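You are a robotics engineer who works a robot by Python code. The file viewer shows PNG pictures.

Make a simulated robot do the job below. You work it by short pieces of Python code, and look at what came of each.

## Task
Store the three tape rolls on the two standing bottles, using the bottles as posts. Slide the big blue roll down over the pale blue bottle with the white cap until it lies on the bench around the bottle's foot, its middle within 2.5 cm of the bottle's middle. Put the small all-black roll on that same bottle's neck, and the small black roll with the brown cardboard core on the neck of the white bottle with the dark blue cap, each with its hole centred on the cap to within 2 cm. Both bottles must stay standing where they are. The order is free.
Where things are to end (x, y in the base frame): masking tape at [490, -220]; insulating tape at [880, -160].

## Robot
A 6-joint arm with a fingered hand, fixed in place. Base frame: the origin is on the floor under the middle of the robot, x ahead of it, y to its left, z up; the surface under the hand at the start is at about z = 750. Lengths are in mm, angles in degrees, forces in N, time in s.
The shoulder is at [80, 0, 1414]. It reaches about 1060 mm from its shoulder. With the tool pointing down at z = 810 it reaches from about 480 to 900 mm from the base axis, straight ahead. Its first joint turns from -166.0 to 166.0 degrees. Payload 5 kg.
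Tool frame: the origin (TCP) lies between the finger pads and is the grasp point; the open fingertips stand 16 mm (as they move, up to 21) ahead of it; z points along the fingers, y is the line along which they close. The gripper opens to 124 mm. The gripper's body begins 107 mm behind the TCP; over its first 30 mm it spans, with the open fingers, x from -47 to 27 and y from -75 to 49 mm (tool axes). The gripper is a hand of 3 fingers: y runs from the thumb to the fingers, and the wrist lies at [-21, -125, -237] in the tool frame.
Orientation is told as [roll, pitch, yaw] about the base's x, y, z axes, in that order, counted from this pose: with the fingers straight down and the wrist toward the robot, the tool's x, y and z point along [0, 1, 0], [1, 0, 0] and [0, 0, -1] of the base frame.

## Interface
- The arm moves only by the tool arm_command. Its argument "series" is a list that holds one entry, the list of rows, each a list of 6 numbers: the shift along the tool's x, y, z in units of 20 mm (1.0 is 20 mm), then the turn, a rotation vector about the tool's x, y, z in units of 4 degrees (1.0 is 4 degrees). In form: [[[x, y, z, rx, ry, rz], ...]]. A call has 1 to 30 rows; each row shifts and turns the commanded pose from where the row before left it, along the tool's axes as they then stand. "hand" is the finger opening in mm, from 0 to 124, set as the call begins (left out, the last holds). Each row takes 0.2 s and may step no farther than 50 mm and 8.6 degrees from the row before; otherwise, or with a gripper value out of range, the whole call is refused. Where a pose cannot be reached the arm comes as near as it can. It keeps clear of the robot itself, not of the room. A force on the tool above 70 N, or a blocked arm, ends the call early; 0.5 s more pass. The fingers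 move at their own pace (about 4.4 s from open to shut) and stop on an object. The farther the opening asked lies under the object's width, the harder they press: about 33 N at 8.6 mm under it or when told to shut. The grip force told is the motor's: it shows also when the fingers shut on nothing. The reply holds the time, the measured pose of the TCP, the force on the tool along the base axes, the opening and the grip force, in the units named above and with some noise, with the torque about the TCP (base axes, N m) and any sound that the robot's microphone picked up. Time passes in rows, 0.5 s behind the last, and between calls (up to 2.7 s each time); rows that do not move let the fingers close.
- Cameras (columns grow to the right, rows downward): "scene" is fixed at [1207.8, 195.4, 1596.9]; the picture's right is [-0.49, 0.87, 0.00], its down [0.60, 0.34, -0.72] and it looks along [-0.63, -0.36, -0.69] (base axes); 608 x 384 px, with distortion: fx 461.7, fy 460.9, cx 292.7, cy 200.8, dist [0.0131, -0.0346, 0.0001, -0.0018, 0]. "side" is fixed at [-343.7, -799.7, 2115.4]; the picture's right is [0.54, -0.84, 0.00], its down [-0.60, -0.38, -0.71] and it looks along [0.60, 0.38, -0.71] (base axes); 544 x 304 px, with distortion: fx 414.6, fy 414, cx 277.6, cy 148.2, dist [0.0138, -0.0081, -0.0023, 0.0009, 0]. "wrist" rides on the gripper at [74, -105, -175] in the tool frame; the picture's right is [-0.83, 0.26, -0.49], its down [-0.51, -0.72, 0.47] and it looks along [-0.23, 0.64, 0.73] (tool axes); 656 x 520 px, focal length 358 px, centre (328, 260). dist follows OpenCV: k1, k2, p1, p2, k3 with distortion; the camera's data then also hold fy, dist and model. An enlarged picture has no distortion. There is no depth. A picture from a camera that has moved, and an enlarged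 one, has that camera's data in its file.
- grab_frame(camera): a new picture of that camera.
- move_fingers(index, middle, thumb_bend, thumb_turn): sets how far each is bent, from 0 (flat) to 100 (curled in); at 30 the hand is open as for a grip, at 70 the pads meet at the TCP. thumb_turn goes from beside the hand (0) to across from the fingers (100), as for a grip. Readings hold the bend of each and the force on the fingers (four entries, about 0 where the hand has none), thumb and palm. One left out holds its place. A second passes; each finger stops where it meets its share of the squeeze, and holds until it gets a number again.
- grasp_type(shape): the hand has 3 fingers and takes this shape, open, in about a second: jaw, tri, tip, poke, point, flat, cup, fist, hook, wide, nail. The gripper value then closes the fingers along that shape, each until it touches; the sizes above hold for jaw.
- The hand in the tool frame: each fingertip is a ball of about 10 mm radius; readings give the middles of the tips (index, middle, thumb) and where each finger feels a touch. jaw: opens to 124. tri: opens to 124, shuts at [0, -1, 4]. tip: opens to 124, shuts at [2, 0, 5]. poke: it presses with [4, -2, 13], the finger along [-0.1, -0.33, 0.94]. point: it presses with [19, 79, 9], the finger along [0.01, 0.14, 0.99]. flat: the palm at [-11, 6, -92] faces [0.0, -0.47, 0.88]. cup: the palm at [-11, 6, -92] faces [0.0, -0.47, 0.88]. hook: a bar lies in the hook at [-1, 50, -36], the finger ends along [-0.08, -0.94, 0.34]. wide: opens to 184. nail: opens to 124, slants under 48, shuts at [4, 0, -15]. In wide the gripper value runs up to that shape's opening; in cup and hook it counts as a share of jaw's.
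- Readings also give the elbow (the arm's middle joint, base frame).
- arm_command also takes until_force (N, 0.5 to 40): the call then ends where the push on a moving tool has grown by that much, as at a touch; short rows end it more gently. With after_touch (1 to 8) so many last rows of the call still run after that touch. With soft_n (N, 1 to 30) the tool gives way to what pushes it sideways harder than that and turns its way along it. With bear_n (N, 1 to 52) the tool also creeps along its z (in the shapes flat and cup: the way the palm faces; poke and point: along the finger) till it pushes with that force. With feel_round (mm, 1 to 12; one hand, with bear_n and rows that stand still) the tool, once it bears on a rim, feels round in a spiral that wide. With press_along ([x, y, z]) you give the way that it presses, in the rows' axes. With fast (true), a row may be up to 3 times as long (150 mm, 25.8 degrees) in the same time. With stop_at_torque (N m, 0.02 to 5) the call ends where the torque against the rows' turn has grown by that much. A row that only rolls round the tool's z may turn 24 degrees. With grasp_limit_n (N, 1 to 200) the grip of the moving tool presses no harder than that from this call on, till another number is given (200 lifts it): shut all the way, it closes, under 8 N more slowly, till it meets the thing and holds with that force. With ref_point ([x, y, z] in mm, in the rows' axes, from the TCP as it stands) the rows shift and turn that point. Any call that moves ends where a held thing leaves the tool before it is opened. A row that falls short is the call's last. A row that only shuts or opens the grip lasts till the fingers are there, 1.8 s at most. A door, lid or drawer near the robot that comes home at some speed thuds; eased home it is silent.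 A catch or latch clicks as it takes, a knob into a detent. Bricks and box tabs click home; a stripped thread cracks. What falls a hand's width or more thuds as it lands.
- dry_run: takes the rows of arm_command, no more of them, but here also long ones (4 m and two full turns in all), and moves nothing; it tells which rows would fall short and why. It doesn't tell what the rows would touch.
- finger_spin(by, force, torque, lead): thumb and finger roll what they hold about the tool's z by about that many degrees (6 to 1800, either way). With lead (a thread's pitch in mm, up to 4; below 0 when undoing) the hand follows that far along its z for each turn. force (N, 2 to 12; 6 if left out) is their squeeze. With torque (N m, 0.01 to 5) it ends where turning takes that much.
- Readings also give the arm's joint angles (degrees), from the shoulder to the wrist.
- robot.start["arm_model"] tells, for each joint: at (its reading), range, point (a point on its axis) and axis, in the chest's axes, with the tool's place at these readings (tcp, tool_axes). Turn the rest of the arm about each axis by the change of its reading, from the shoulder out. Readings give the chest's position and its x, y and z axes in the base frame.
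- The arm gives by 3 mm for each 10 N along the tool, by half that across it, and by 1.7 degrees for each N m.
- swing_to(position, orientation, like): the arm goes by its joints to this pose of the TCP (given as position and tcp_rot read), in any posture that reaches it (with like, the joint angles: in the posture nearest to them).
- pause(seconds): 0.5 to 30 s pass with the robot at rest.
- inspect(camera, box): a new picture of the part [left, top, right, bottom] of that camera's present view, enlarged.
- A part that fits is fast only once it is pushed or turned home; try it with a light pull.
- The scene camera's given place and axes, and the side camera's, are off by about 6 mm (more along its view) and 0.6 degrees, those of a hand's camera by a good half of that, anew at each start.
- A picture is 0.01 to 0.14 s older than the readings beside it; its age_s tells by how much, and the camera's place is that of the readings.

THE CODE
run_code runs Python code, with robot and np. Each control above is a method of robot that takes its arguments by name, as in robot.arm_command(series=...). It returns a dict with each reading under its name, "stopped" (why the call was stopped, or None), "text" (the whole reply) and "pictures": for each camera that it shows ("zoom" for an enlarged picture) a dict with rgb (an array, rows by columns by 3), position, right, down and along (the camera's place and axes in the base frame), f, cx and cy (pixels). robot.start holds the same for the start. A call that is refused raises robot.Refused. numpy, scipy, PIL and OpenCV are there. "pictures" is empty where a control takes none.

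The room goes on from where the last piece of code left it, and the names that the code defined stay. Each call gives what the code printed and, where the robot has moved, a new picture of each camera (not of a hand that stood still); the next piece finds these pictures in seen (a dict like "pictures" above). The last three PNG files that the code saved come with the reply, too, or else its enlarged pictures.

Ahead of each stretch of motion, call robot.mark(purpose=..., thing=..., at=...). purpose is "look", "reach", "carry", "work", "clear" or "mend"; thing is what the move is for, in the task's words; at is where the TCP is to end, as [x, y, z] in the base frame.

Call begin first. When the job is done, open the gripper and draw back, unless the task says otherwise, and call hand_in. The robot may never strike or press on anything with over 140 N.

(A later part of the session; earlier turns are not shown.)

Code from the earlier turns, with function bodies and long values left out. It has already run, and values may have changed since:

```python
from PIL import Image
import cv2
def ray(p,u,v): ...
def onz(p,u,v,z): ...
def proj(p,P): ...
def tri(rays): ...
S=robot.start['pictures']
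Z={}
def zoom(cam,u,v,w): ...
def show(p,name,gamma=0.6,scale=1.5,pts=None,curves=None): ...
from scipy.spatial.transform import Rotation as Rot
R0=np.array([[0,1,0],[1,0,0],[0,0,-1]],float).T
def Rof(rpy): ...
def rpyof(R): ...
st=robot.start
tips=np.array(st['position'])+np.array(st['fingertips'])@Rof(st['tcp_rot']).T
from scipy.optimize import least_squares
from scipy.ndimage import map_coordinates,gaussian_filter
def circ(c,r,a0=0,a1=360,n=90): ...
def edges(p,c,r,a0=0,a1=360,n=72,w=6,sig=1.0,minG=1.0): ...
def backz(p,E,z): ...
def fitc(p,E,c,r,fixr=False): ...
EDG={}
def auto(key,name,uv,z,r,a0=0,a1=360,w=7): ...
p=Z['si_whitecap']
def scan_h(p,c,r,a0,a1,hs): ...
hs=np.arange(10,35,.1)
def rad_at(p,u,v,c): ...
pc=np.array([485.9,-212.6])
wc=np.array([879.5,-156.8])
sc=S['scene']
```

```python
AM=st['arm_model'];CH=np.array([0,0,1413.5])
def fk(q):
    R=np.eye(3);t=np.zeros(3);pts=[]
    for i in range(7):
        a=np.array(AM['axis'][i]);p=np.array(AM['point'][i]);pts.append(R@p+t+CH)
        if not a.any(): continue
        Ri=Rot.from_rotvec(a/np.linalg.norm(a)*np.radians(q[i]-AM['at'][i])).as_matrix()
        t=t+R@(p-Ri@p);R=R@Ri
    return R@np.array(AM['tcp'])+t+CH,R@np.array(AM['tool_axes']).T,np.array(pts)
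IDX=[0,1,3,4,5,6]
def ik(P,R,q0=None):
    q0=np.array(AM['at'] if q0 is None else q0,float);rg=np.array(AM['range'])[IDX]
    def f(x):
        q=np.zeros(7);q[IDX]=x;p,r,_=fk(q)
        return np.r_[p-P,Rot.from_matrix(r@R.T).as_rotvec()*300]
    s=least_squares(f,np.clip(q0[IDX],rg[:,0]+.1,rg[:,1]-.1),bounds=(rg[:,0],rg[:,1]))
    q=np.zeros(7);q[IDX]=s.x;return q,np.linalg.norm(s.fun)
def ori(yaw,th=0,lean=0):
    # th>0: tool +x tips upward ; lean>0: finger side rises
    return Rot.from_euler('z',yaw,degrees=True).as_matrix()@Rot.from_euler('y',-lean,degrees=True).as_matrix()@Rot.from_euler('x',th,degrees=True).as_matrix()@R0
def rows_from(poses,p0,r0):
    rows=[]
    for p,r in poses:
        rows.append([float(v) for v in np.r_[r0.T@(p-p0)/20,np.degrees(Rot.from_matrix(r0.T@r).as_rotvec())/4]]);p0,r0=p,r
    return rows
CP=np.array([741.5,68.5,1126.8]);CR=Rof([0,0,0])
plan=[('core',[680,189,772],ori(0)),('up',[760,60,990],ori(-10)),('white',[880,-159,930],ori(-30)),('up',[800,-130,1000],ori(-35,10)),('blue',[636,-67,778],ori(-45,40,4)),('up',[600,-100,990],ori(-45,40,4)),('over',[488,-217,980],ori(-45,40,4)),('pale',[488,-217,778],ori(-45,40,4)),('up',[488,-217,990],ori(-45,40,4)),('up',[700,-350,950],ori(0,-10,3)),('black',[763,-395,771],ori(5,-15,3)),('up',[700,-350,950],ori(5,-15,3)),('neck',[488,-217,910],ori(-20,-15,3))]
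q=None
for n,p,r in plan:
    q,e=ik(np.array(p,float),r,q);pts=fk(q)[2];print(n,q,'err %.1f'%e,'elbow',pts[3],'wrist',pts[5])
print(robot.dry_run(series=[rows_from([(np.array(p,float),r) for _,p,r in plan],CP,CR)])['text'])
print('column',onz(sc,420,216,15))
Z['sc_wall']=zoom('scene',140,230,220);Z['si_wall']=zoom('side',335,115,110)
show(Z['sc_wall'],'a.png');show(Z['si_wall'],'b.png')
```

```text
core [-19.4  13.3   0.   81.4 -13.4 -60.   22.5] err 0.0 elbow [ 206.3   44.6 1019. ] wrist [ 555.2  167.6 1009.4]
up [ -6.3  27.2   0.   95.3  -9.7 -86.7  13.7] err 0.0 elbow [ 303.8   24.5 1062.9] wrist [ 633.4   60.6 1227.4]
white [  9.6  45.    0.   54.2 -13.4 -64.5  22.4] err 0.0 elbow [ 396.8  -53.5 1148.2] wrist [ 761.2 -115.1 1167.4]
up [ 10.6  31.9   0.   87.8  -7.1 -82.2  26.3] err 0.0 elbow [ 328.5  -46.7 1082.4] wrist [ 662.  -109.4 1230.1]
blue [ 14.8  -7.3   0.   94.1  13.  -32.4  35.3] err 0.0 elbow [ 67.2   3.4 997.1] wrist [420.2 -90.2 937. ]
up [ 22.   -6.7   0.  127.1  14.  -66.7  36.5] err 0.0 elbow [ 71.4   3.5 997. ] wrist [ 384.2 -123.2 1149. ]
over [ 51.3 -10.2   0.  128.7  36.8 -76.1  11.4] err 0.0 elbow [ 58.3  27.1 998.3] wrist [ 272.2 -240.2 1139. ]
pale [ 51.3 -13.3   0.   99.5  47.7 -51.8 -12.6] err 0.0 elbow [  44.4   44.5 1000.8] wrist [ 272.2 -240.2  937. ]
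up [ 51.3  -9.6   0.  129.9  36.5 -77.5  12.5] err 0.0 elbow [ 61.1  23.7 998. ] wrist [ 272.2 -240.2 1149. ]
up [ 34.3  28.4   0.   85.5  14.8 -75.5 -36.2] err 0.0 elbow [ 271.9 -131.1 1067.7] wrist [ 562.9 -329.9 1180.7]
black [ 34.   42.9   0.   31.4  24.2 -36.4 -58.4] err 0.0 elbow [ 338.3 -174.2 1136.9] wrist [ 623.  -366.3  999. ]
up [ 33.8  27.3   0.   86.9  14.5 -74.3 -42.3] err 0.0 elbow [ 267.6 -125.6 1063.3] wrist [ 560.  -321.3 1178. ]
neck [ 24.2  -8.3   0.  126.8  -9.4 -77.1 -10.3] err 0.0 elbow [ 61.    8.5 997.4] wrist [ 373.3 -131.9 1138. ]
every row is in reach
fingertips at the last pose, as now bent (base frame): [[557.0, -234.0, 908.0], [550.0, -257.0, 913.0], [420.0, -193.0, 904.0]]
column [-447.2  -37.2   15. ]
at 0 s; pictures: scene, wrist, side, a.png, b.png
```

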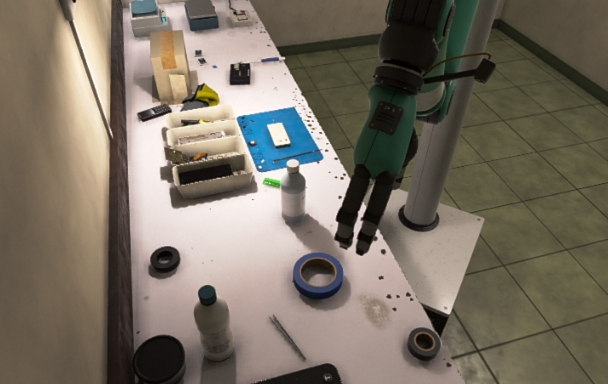

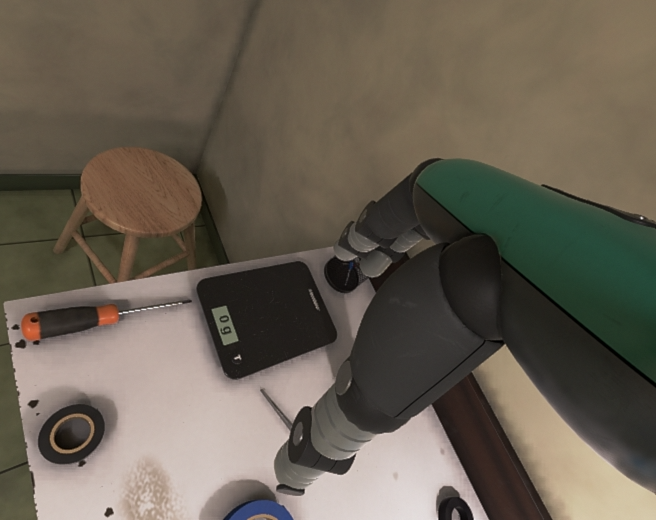

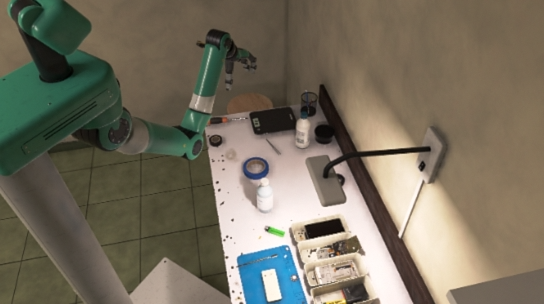

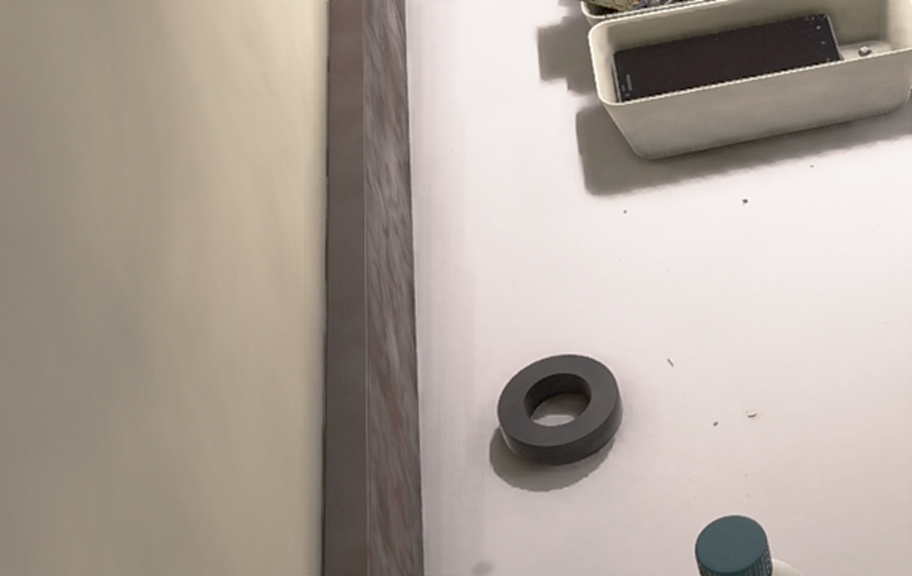

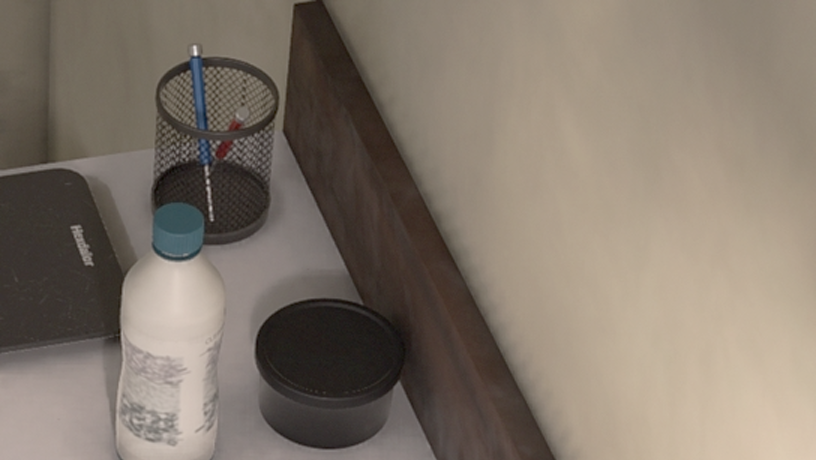

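```python
from scipy.special import comb
LOG=[]
def prof(n,ramp=0.3):
    t=(np.arange(n)+.5)/n;v=np.minimum(1,np.minimum(t,1-t)/ramp);v=np.sin(v*np.pi/2);return np.cumsum(v)/v.sum()
def path(ctrl,R1=None,vmax=35,wmax=6,rspan=(0,1),nmin=2,p0=None,r0=None):
    p0=CP if p0 is None else p0;r0=CR if r0 is None else r0;R1=r0 if R1 is None else R1
    C=np.vstack([p0]+[np.array(c,float) for c in ctrl]);m=len(C)-1;t=np.linspace(0,1,400)
    B=sum(comb(m,i)*((1-t)**(m-i)*t**i)[:,None]*C[i] for i in range(m+1))
    L=np.r_[0,np.cumsum(np.linalg.norm(np.diff(B,axis=0),axis=1))]+t*1e-9;w=Rot.from_matrix(r0.T@R1).as_rotvec()
    for n in range(nmin,200):
        s=prof(n);P=np.stack([np.interp(s*L[-1],L,B[:,k]) for k in range(3)],1)
        a=np.clip((s-rspan[0])/(rspan[1]-rspan[0]),0,1)
        if rspan!=(0,1): a=.5*a+.5*a*a*(3-2*a)
        if np.diff(np.r_[0,s]).max()*L[-1]<=vmax and np.diff(np.r_[0,a]).max()*np.degrees(np.linalg.norm(w))<=wmax: break
    return [(p,r0@Rot.from_rotvec(w*k).as_matrix()) for p,k in zip(P,a)]
def brief(r):
    print({k:r[k] for k in r if k not in('pictures','text','chest position','chest axes','elbow')})
def go(poses,**kw):
    global CP,CR,last
    r=robot.arm_command(series=[rows_from(poses,CP,CR)],**kw);last=r
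    tp,tr=poses[-1];mp,mr=np.array(r['position']),Rof(r['tcp_rot'])
    if r['stopped']: CP,CR=mp,mr
    else: CP,CR=np.array(tp),tr
    LOG.append(r);brief(r);print('  off target',mp-tp,np.degrees(Rot.from_matrix(mr@tr.T).as_rotvec()))
    return r
def still(n): return [(CP.copy(),CR.copy())]*n
Z['wr0_blue']=zoom('wrist',258,490,140)
Z['wr0_full']=robot.grab_frame(camera='wrist')['pictures']['wrist'];Z['wr0_full']['cam']='wrist'
Z['wr0_scale']=zoom('wrist',262,330,190)
robot.mark(purpose='reach',thing='small black roll with the brown cardboard core',at=[679,192,774])
ps=path([[685,180,980],[679,192,900],[679,192,830]],ori(0));print(len(ps))
r=go(ps,hand=88)
```

```text
13
{'stopped': None, 'clock': 3.0, 'position': [678.5, 192.0, 827.6], 'tcp_rot': [0.1, 0.1, 0.0], 'ft_force': [0.1, 0.0, 0.5], 'ft_torque': [0.0, 0.03, -0.01], 'opening': 86.5, 'grip_force': 0.0, 'shape': 'jaw', 'bend': [42.0, 42.0, 43.0, 99.0], 'finger forces': [0.0, 0.1, 0.0, 0.1, 0.0, 0.0], 'fingertips': [[7.9, 53.8, 4.8], [-16.0, 53.6, 4.9], [-0.4, -54.4, 3.0]], 'joint angles': [-19.9, 13.7, 0.0, 89.6, -12.7, -68.5, 20.8], "joints allow a turn about the tool's z of": [110.0, -130.0]}
  off target [-0.5  0.  -2.4] [ 0.1  0.1 -0. ]
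at 3 s; pictures: scene, wrist, side, 027_zoom.png, 029_zoom.png
```

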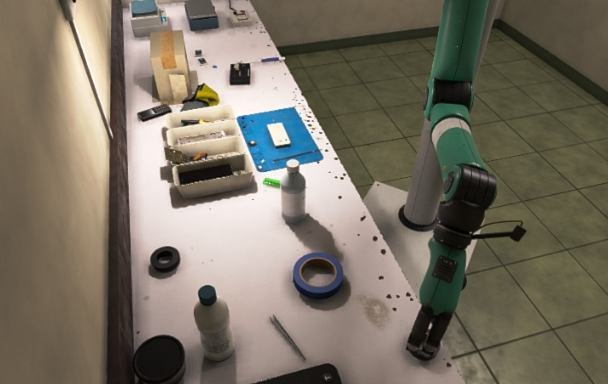

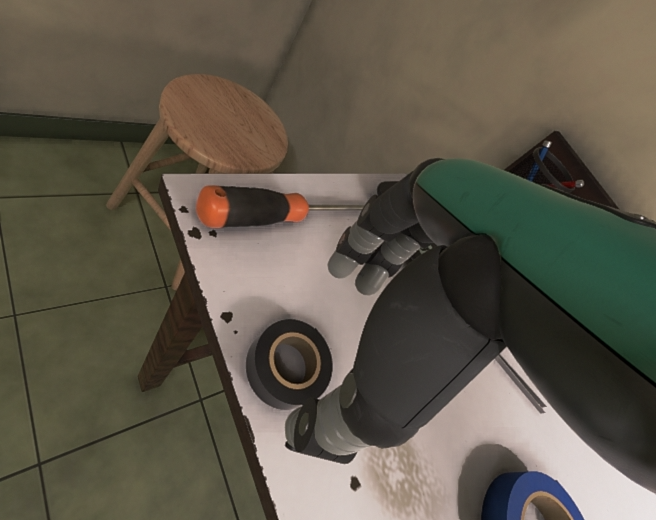

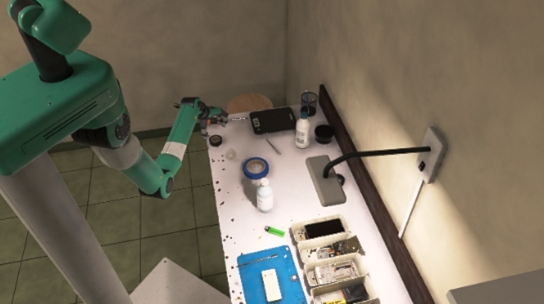

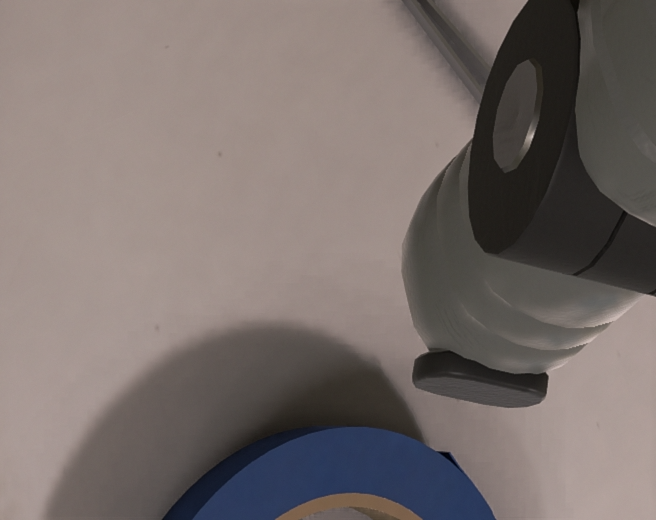

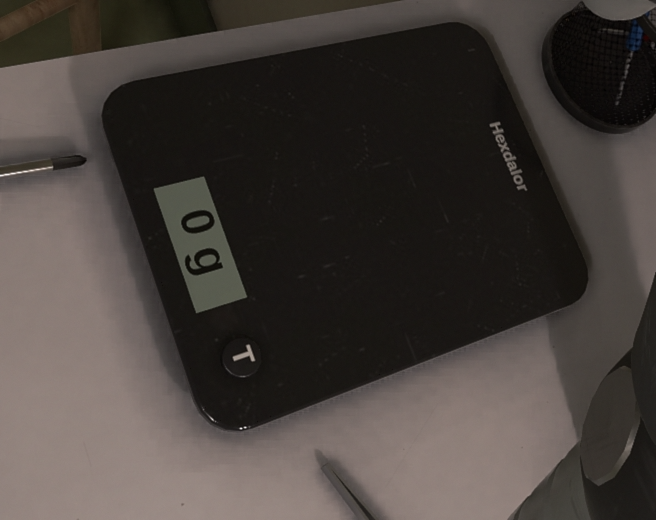

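```python
fr=[robot.grab_frame(camera='wrist') for i in range(4)]
print(fr[0].keys(),fr[0]['text'])
for f in fr: p=f['pictures']['wrist'];print(p['position'],np.round(p['along'],4).tolist(),p['age_s'])
p=seen['wrist'];print(p['position'],np.round(p['along'],4).tolist())
Z['wr1_core']=zoom('wrist',290,362,130)
Z['wr1_blue']=zoom('wrist',535,480,130)
Z['wr1_tips']=zoom('wrist',365,255,130)
Z['wr1_thumb']=zoom('wrist',320,425,130)
p=Z['wr1_core'];print(p['position'])
for z in (765,770,775,780):
    c0=onz(seen['wrist'],294.5,360.5,z);
    c,rr=auto('wr1_core','core_m',proj(p,c0)[0],z,20.5*(1003-z)/(1003-772),w=10)
    print('   start view',*fitc(Z['wr_core'],EDG[('wr_core','core_m')],[678,187,z],20)[:2])
tips=np.array(last['position'])+np.array(last['fingertips'])@Rof(last['tcp_rot']).T
show(p,'a.png',scale=1.2,curves=[EDG[('wr1_core','core_m')]]);show(Z['wr1_tips'],'b.png',scale=1.2,pts=proj(Z['wr1_tips'],tips));show(Z['wr1_thumb'],'c.png',scale=1.2,pts=proj(Z['wr1_thumb'],tips))
```

```text
dict_keys(['stopped', 'text', 'taken', 'pictures']) taken
[ 572.9  266.2 1003. ] [0.6409, -0.2319, -0.7318] 0.051
[ 572.9  266.2 1003. ] [0.6409, -0.2319, -0.7318] 0.051
[ 572.9  266.2 1003. ] [0.6409, -0.2319, -0.7318] 0.051
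[ 572.9  266.2 1003. ] [0.6409, -0.2319, -0.7318] 0.051
[ 572.9  266.2 1003. ] [0.6409, -0.2319, -0.7318]
[ 572.9  266.2 1003. ]
wr1_core core_m [682.3 187.9 765. ] D=41.1 72 rms 0.03
   start view [679.2 188.4 765. ] 20.474138489072125
wr1_core core_m [680.  189.5 770. ] D=40.3 72 rms 0.03
   start view [678.8 188.  770. ] 20.282863134797335
wr1_core core_m [677.7 191.2 775. ] D=39.4 72 rms 0.03
   start view [678.4 187.6 775. ] 20.091587774339267
wr1_core core_m [675.4 192.8 780. ] D=38.6 72 rms 0.03
   start view [678.  187.1 780. ] 19.900312407744643
at 3 s; pictures: a.png, b.png, c.png
```

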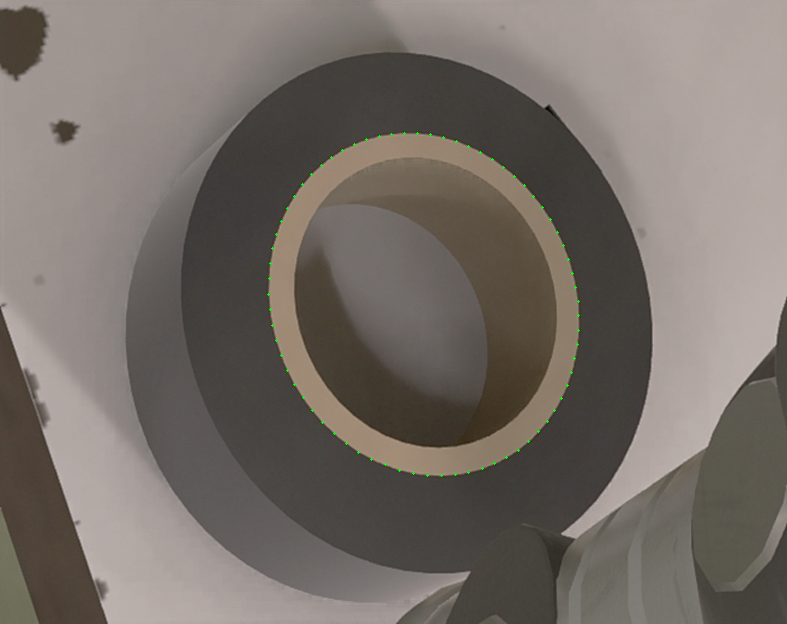

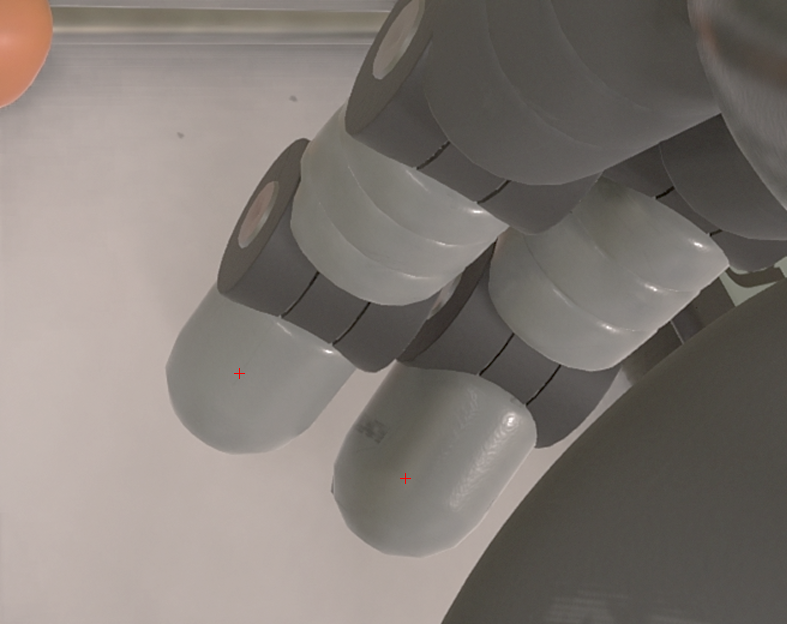

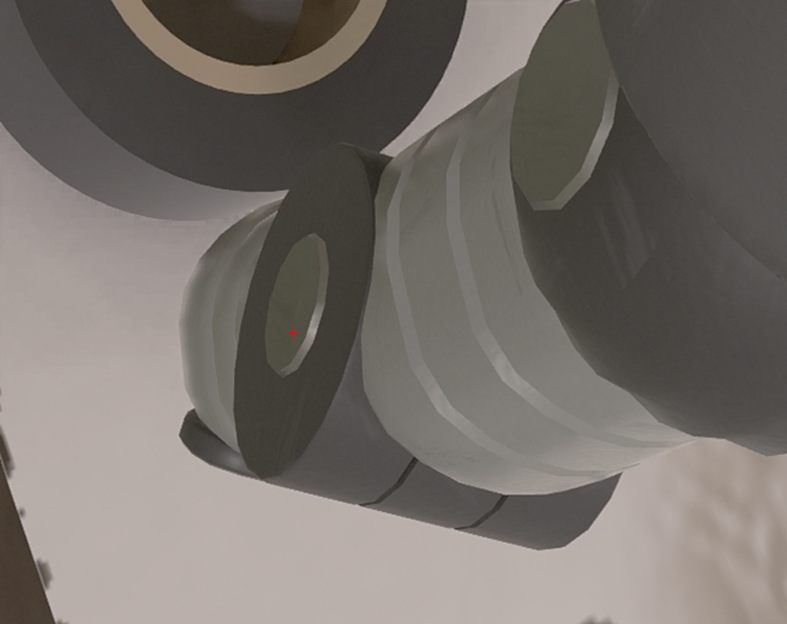

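```python
r=go(path([[680.3,192,769.5]],vmax=10),until_force=3)
Z['wr2_core']=zoom('wrist',335,335,150)
p=Z['wr2_core'];print(p['position'])
show(p,'a.png',scale=1.2,curves=[proj(p,circ([680,189.3,770],20.15))])
```

```text
{'stopped': None, 'clock': 6.0, 'position': [680.3, 191.2, 769.5], 'tcp_rot': [0.1, 0.0, 0.0], 'ft_force': [-0.7, -0.7, 0.6], 'ft_torque': [0.0, 0.01, -0.01], 'opening': 86.5, 'grip_force': 0.1, 'shape': 'jaw', 'bend': [42.0, 42.0, 43.0, 99.0], 'finger forces': [0.0, 0.0, 0.0, 0.0, 0.0, 0.0], 'fingertips': [[7.9, 53.8, 4.8], [-16.0, 53.6, 4.9], [-0.4, -54.4, 3.0]], 'joint angles': [-19.7, 13.4, 0.0, 80.9, -13.6, -59.7, 22.9], "joints allow a turn about the tool's z of": [90.0, -110.0]}
  off target [ 0.  -0.8  0. ] [0.1 0.  0. ]
[574.3 265.6 943.9]
at 6 s; pictures: scene, wrist, side, a.png
```

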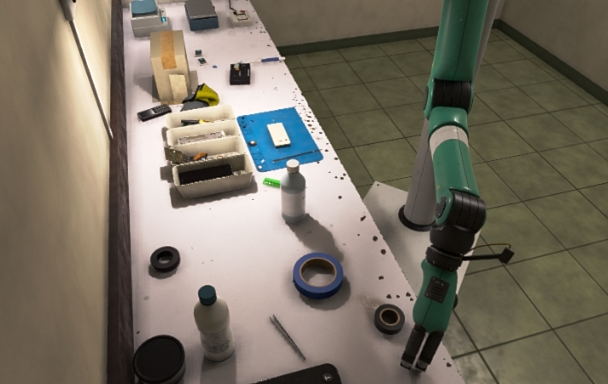

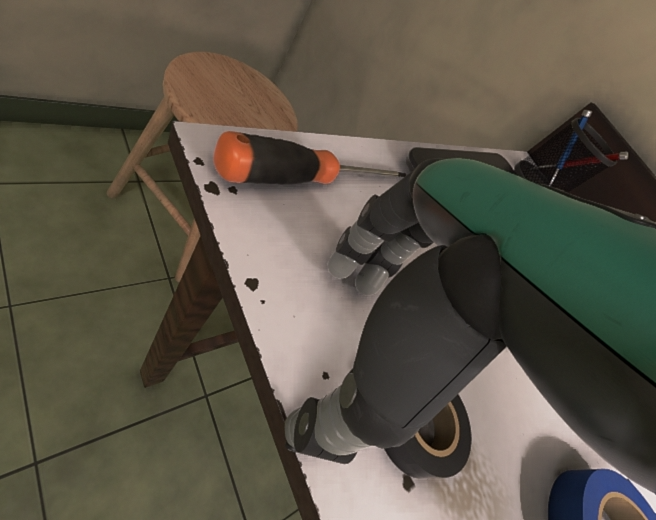

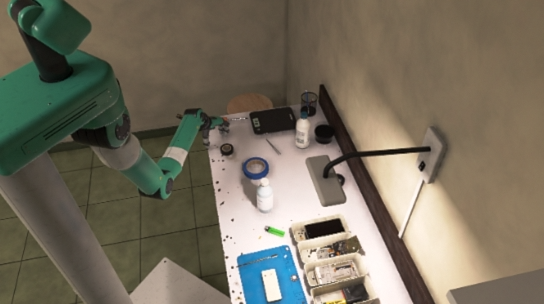

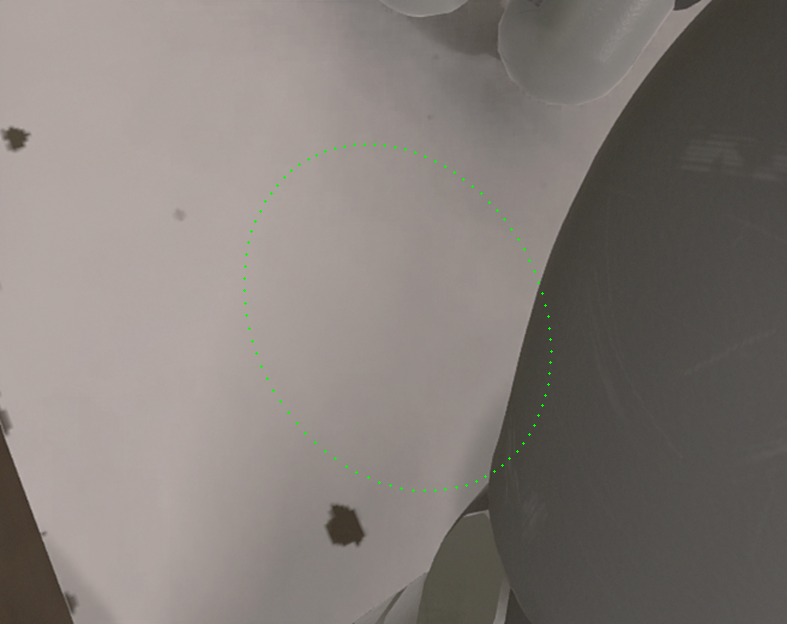

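```python
Z['sc2_core']=zoom('scene',389,318,80)
Z['wr2_core2']=zoom('wrist',432,435,130)
Z['si2_core']=zoom('side',230,150,70)
Z['wr2_blue']=zoom('wrist',595,480,120)
p=Z['sc2_core'];auto('sc2_core','core2_m',proj(p,onz(seen['scene'],389,316,779))[0],779,20.2,w=10)
p=Z['si2_core'];c=onz(seen['scene'],389,316,779);auto('si2_core','core2_m',proj(p,c)[0],779,20.4,w=5)
Z['sc2_blue']=zoom('scene',318,276,101);auto('sc2_blue','blue_m',(304,165),783,40.6,w=4)
Z['sc2_palecap']=zoom('scene',293,167,60);auto('sc2_palecap','pcap',proj(Z['sc2_palecap'],[485.9,-212.6,927])[0],927,14.3)
Z['sc2_whitecap']=zoom('scene',207,296,60);auto('sc2_whitecap','wcap',proj(Z['sc2_whitecap'],[879.5,-156.8,948])[0],948,14.1)
c2=fitc(Z['sc2_core'],EDG[('sc2_core','core2_m')],c,20.2)[0]+np.array([680-679.3,189.3-191.5,-9]);print(c2)
show(Z['sc2_core'],'a.png',curves=[EDG[('sc2_core','core2_m')]]);show(Z['wr2_core2'],'b.png',scale=1.2,curves=[proj(Z['wr2_core2'],circ(c2,20.15))]);show(Z['si2_core'],'c.png',curves=[EDG[('si2_core','core2_m')]])
print(last['text'])
```

```text
sc2_core core2_m [660.4 112.6 779. ] D=40.3 72 rms 0.04
si2_core core2_m [660.  112.4 779. ] D=40.9 72 rms 0.09
sc2_blue blue_m [633.3 -65.2 783. ] D=81.3 72 rms 0.08
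sc2_palecap pcap [ 485.9 -212.6  927. ] D=28.5 72 rms 0.19
sc2_whitecap wcap [ 879.5 -156.8  948. ] D=28.1 72 rms 0.16
[661.1 110.4 770. ]
clock: 6.0
position: [680.3, 191.2, 769.5]
tcp_rot: [0.1, 0.0, 0.0]
ft_force: [-0.7, -0.7, 0.6]
ft_torque: [0.0, 0.01, -0.01]
opening: 86.5
grip_force: 0.1
shape: jaw
bend: [42.0, 42.0, 43.0, 99.0]
finger forces: [0.0, 0.0, 0.0, 0.0, 0.0, 0.0]
fingertips: [[7.9, 53.8, 4.8], [-16.0, 53.6, 4.9], [-0.4, -54.4, 3.0]]
joint angles: [-19.7, 13.4, 0.0, 80.9, -13.6, -59.7, 22.9]
elbow: [205.8, 46.1, 1019.3]
joints allow a turn about the tool's z of: [90.0, -110.0]
chest position: [-1.3, 0.2, 1413.5]
chest axes: [[1.0, 0.0, 0.0], [0.0, 1.0, 0.0], [0.0, 0.0, 1.0]]
at 6 s; pictures: a.png, b.png, c.png
```

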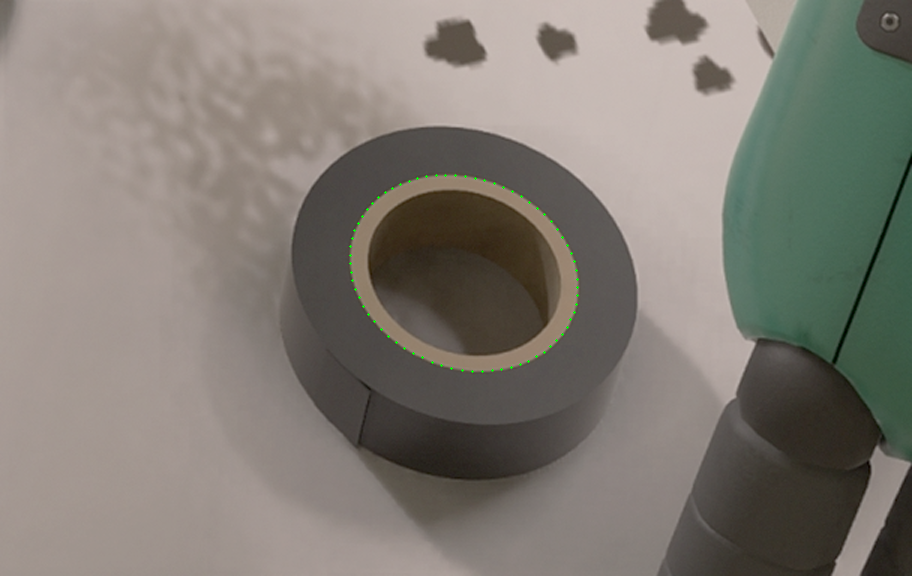

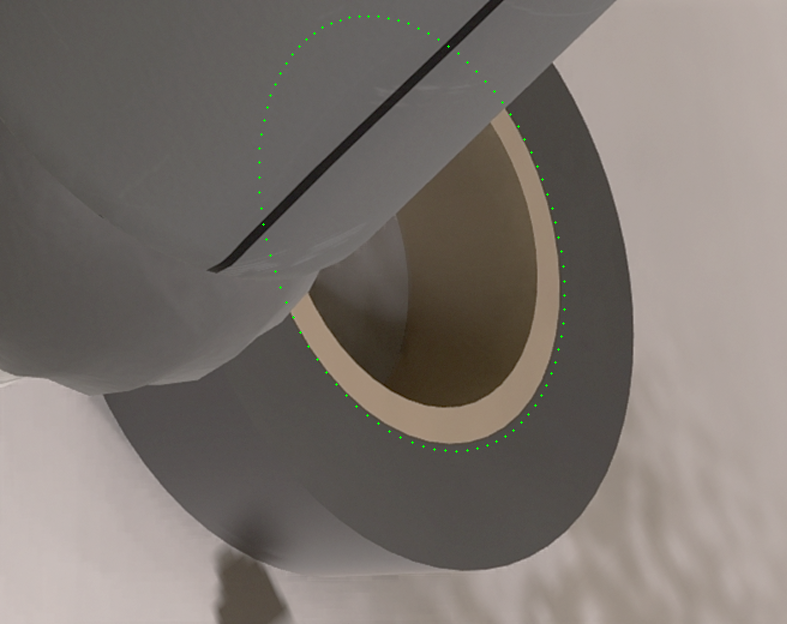

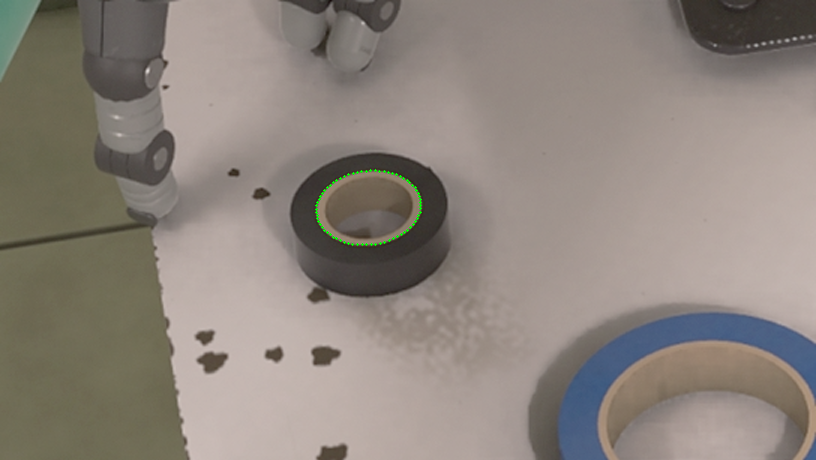

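```python
print(tri([ray(Z['wr_core'],141,151),ray(Z['wr1_core'],65/1.2,131/1.2),ray(Z['wr2_core'],15/1.2,138/1.2)]))
print(tri([ray(Z['wr_core'],382,419),ray(Z['wr2_core'],345/1.2,525/1.2)]))
c2=np.array([661.3,111,770])
ps=path([[670,175,779],[665,130,779],[662,114,768.5]],ori(-12),vmax=16,rspan=(0,0.7))
ft=np.array(last['fingertips'])
cl=min(np.hypot(*((p+ft@R.T)[:,:2]-c2[:2]).T).min() for p,R in ps)-41;print(len(ps),'clearance',cl)
assert cl>7
robot.mark(purpose='mend',thing='small black roll with the brown cardboard core',at=[662,114,768.5])
r=go(ps)
Z['wr3_core']=zoom('wrist',335,335,150)
p=Z['wr3_core'];print(p['position'])
show(p,'a.png',scale=1.2,curves=[proj(p,circ(c2,20.15))])
```

```text
(array([685.5, 234.1, 751.5]), [1.2033524394755102, 0.5129130543187421, 0.6942838681092341])
(array([663.9, 168.3, 734.7]), [7.939260932602636, 7.939260932602998])
7 clearance 12.00456465683812
{'stopped': None, 'clock': 7.7, 'position': [661.7, 113.8, 768.2], 'tcp_rot': [0.1, -0.2, -12.1], 'ft_force': [0.3, 0.3, -1.2], 'ft_torque': [-0.04, -0.01, -0.02], 'opening': 86.5, 'grip_force': 0.0, 'shape': 'jaw', 'bend': [42.0, 42.0, 43.0, 99.0], 'finger forces': [0.0, 0.0, 0.0, 0.1, 0.0, 0.1], 'fingertips': [[7.9, 53.8, 4.8], [-16.0, 53.6, 4.9], [-0.4, -54.4, 3.0]], 'joint angles': [-14.7, 8.4, 0.0, 87.2, -17.8, -62.7, 30.4], "joints allow a turn about the tool's z of": [110.0, -130.0]}
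  off target [-0.3 -0.2 -0.3] [ 0.1 -0.2 -0.1]
[574.2 206.9 941.7]
at 8 s; pictures: scene, wrist, side, a.png
```

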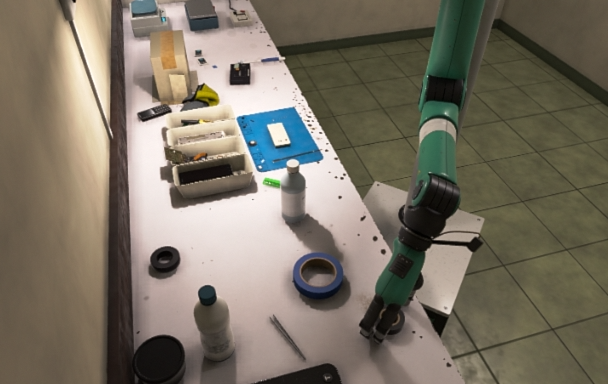

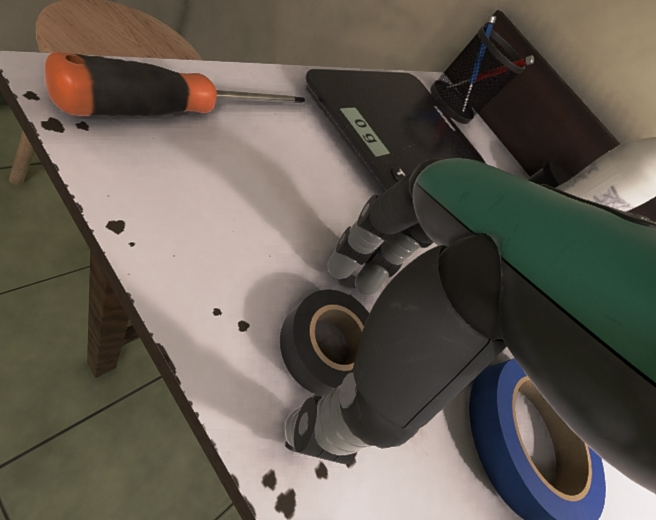

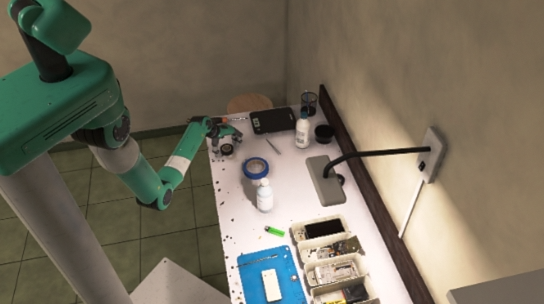

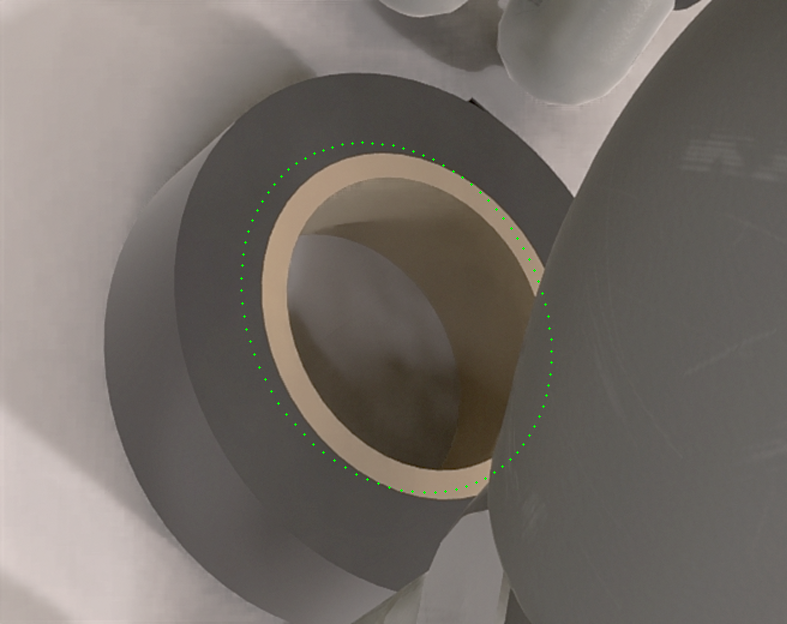

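```python
Z['wr3_blue']=zoom('wrist',540,435,210)
robot.mark(purpose='reach',thing='small black roll with the brown cardboard core',at=[662,113,768.5])
ps=path([[661.6,112.8,768.3]]);ps+=[ps[-1]]*4
r=go(ps,hand=45,grasp_limit_n=14)
Z['wr4_core']=zoom('wrist',335,335,150)
Z['si4']=zoom('side',226,142,70);Z['sc4']=zoom('scene',383,322,80)
p=Z['wr4_core'];print(p['position'])
show(p,'a.png',scale=1.2,curves=[proj(p,circ(c2,20.15))]);show(Z['si4'],'b.png');show(Z['sc4'],'c.png')
```

```text
{'stopped': None, 'clock': 9.9, 'position': [660.4, 112.9, 767.7], 'tcp_rot': [0.0, -0.2, -12.1], 'ft_force': [0.2, 0.5, -0.4], 'mean force': [0.01, 0.25, 0.26], 'ft_torque': [-0.01, -0.01, 0.04], 'opening': 52.0, 'grip_force': 14.0, 'shape': 'jaw', 'bend': [54.0, 54.0, 53.0, 100.0], 'finger forces': [7.8, 4.7, 0.0, 0.0, 12.5, 0.1], 'fingertips': [[8.2, 35.2, 4.9], [-16.0, 34.8, 5.6], [0.2, -38.2, 3.1]], 'touch': [[6.5, 27.5, 5.5], [-14.3, 28.4, 5.0], [-0.9, -31.4, 3.6]], 'joint angles': [-14.6, 8.3, 0.0, 87.3, -17.9, -62.7, 30.2], "joints allow a turn about the tool's z of": [110.0, -140.0]}
  off target [-1.2  0.1 -0.6] [-0.  -0.2 -0.1]
[574.7 206.  942.9]
at 10 s; pictures: scene, wrist, side, a.png, b.png, c.png
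```

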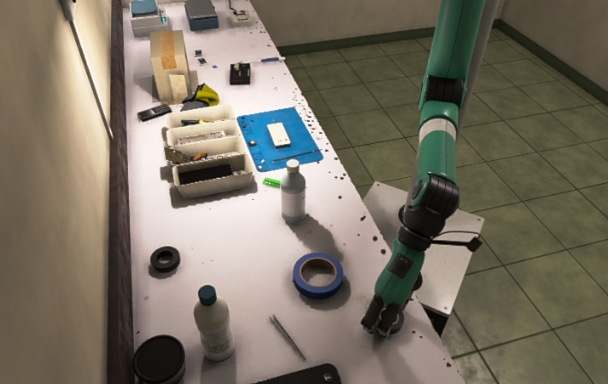

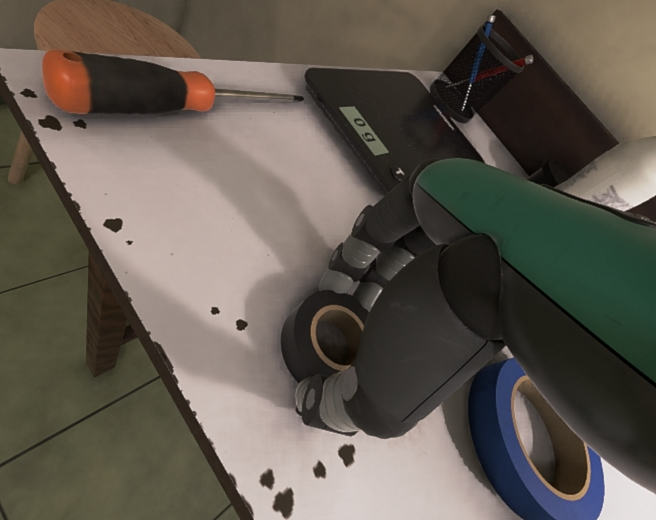

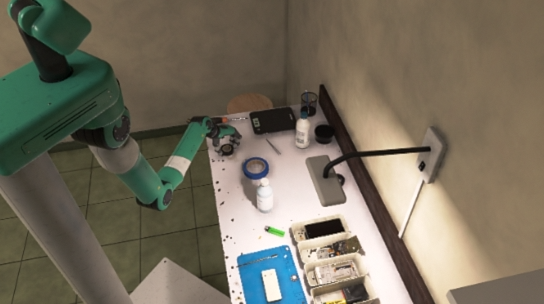

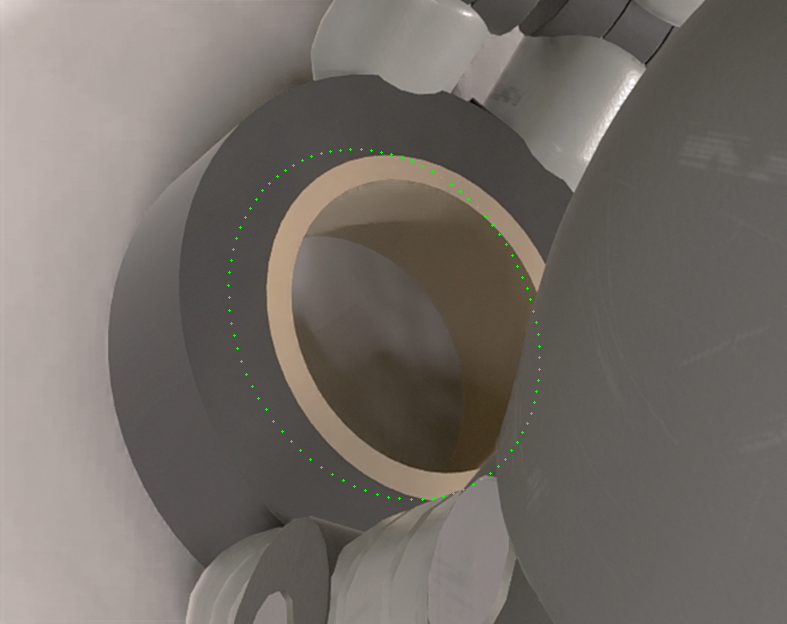

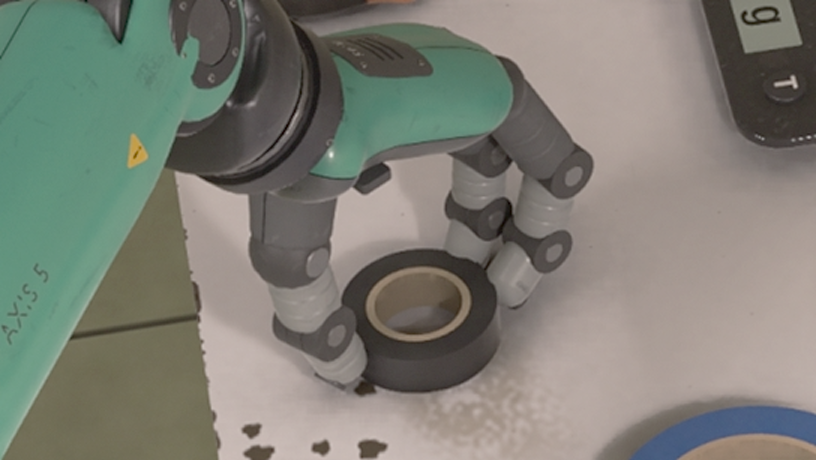

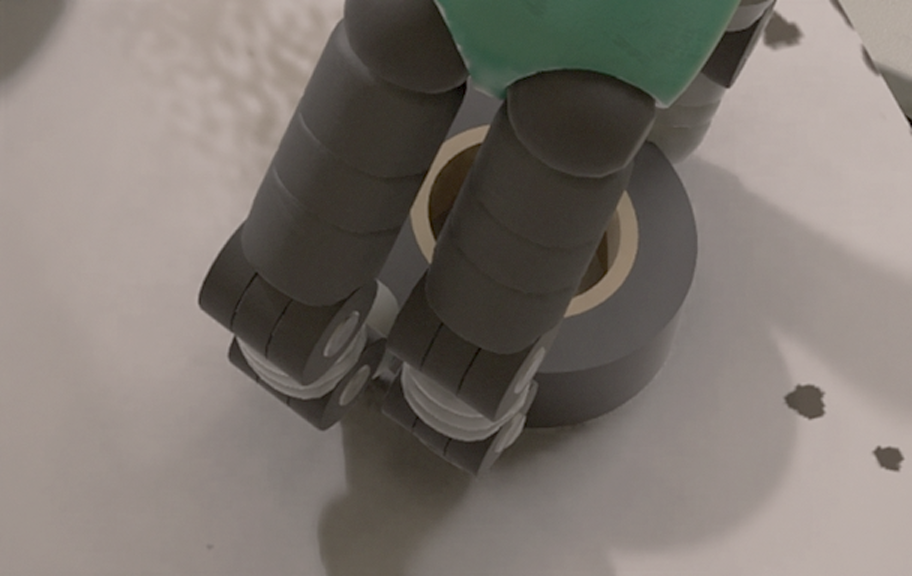

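```python
robot.mark(purpose='carry',thing='small black roll with the brown cardboard core',at=[884,-156,930])
ps=path([[662,112,930],[860,-128,1060],[883.7,-156.5,985]],ori(-30),rspan=(0.1,0.95))
print(len(ps),np.array([p for p,_ in ps]))
r=go(ps+[ps[-1]]*2)
Z['sc5']=zoom('scene',*proj(sc,[880,-158,965])[0],85)
Z['si5']=zoom('side',*proj(S['side'],[882,-158,965])[0],56)
Z['wr5']=zoom('wrist',315,350,170)
show(Z['wr5'],'a.png',scale=1.2);show(Z['si5'],'b.png');show(Z['sc5'],'c.png')
```

```text
18 [[ 661.7  112.7  773.1]
 [ 662.5  111.6  787.1]
 [ 665.7  107.7  808.6]
 [ 672.6   99.3  834.7]
 [ 683.4   86.2  862. ]
 [ 697.    69.7  887.5]
 [ 712.2   51.2  910.5]
 [ 728.8   31.1  931.2]
 [ 746.4    9.8  949.7]
 [ 764.8  -12.5  966.1]
 [ 783.9  -35.7  980.4]
 [ 803.7  -59.7  992.3]
 [ 824.1  -84.4 1001.4]
 [ 844.3 -108.8 1006.3]
 [ 862.3 -130.6 1005.6]
 [ 875.5 -146.7  998.5]
 [ 882.1 -154.6  989.1]
 [ 883.7 -156.5  985. ]]
{'stopped': None, 'clock': 14.0, 'position': [883.8, -157.0, 984.1], 'tcp_rot': [-0.2, -0.2, -29.8], 'ft_force': [0.1, 0.3, 0.1], 'mean force': [-0.15, -0.06, -0.65], 'ft_torque': [0.02, 0.01, 0.01], 'opening': 50.9, 'grip_force': 13.8, 'shape': 'jaw', 'bend': [54.0, 54.0, 54.0, 100.0], 'finger forces': [8.5, 4.5, 0.0, 0.0, 12.6, 0.0], 'fingertips': [[7.9, 35.3, 5.3], [-16.0, 34.8, 5.6], [0.5, -38.5, 3.6]], 'touch': [[6.5, 27.5, 4.9], [-14.5, 28.6, 5.5], [-0.6, -31.1, 4.5]], 'joint angles': [9.3, 46.6, 0.0, 59.5, -13.0, -71.2, 20.8], "joints allow a turn about the tool's z of": [50.0, -60.0]}
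  off target [ 0.1 -0.5 -0.9] [-0.3 -0.1  0.2]
at 14 s; pictures: scene, wrist, side, a.png, b.png, c.png
```

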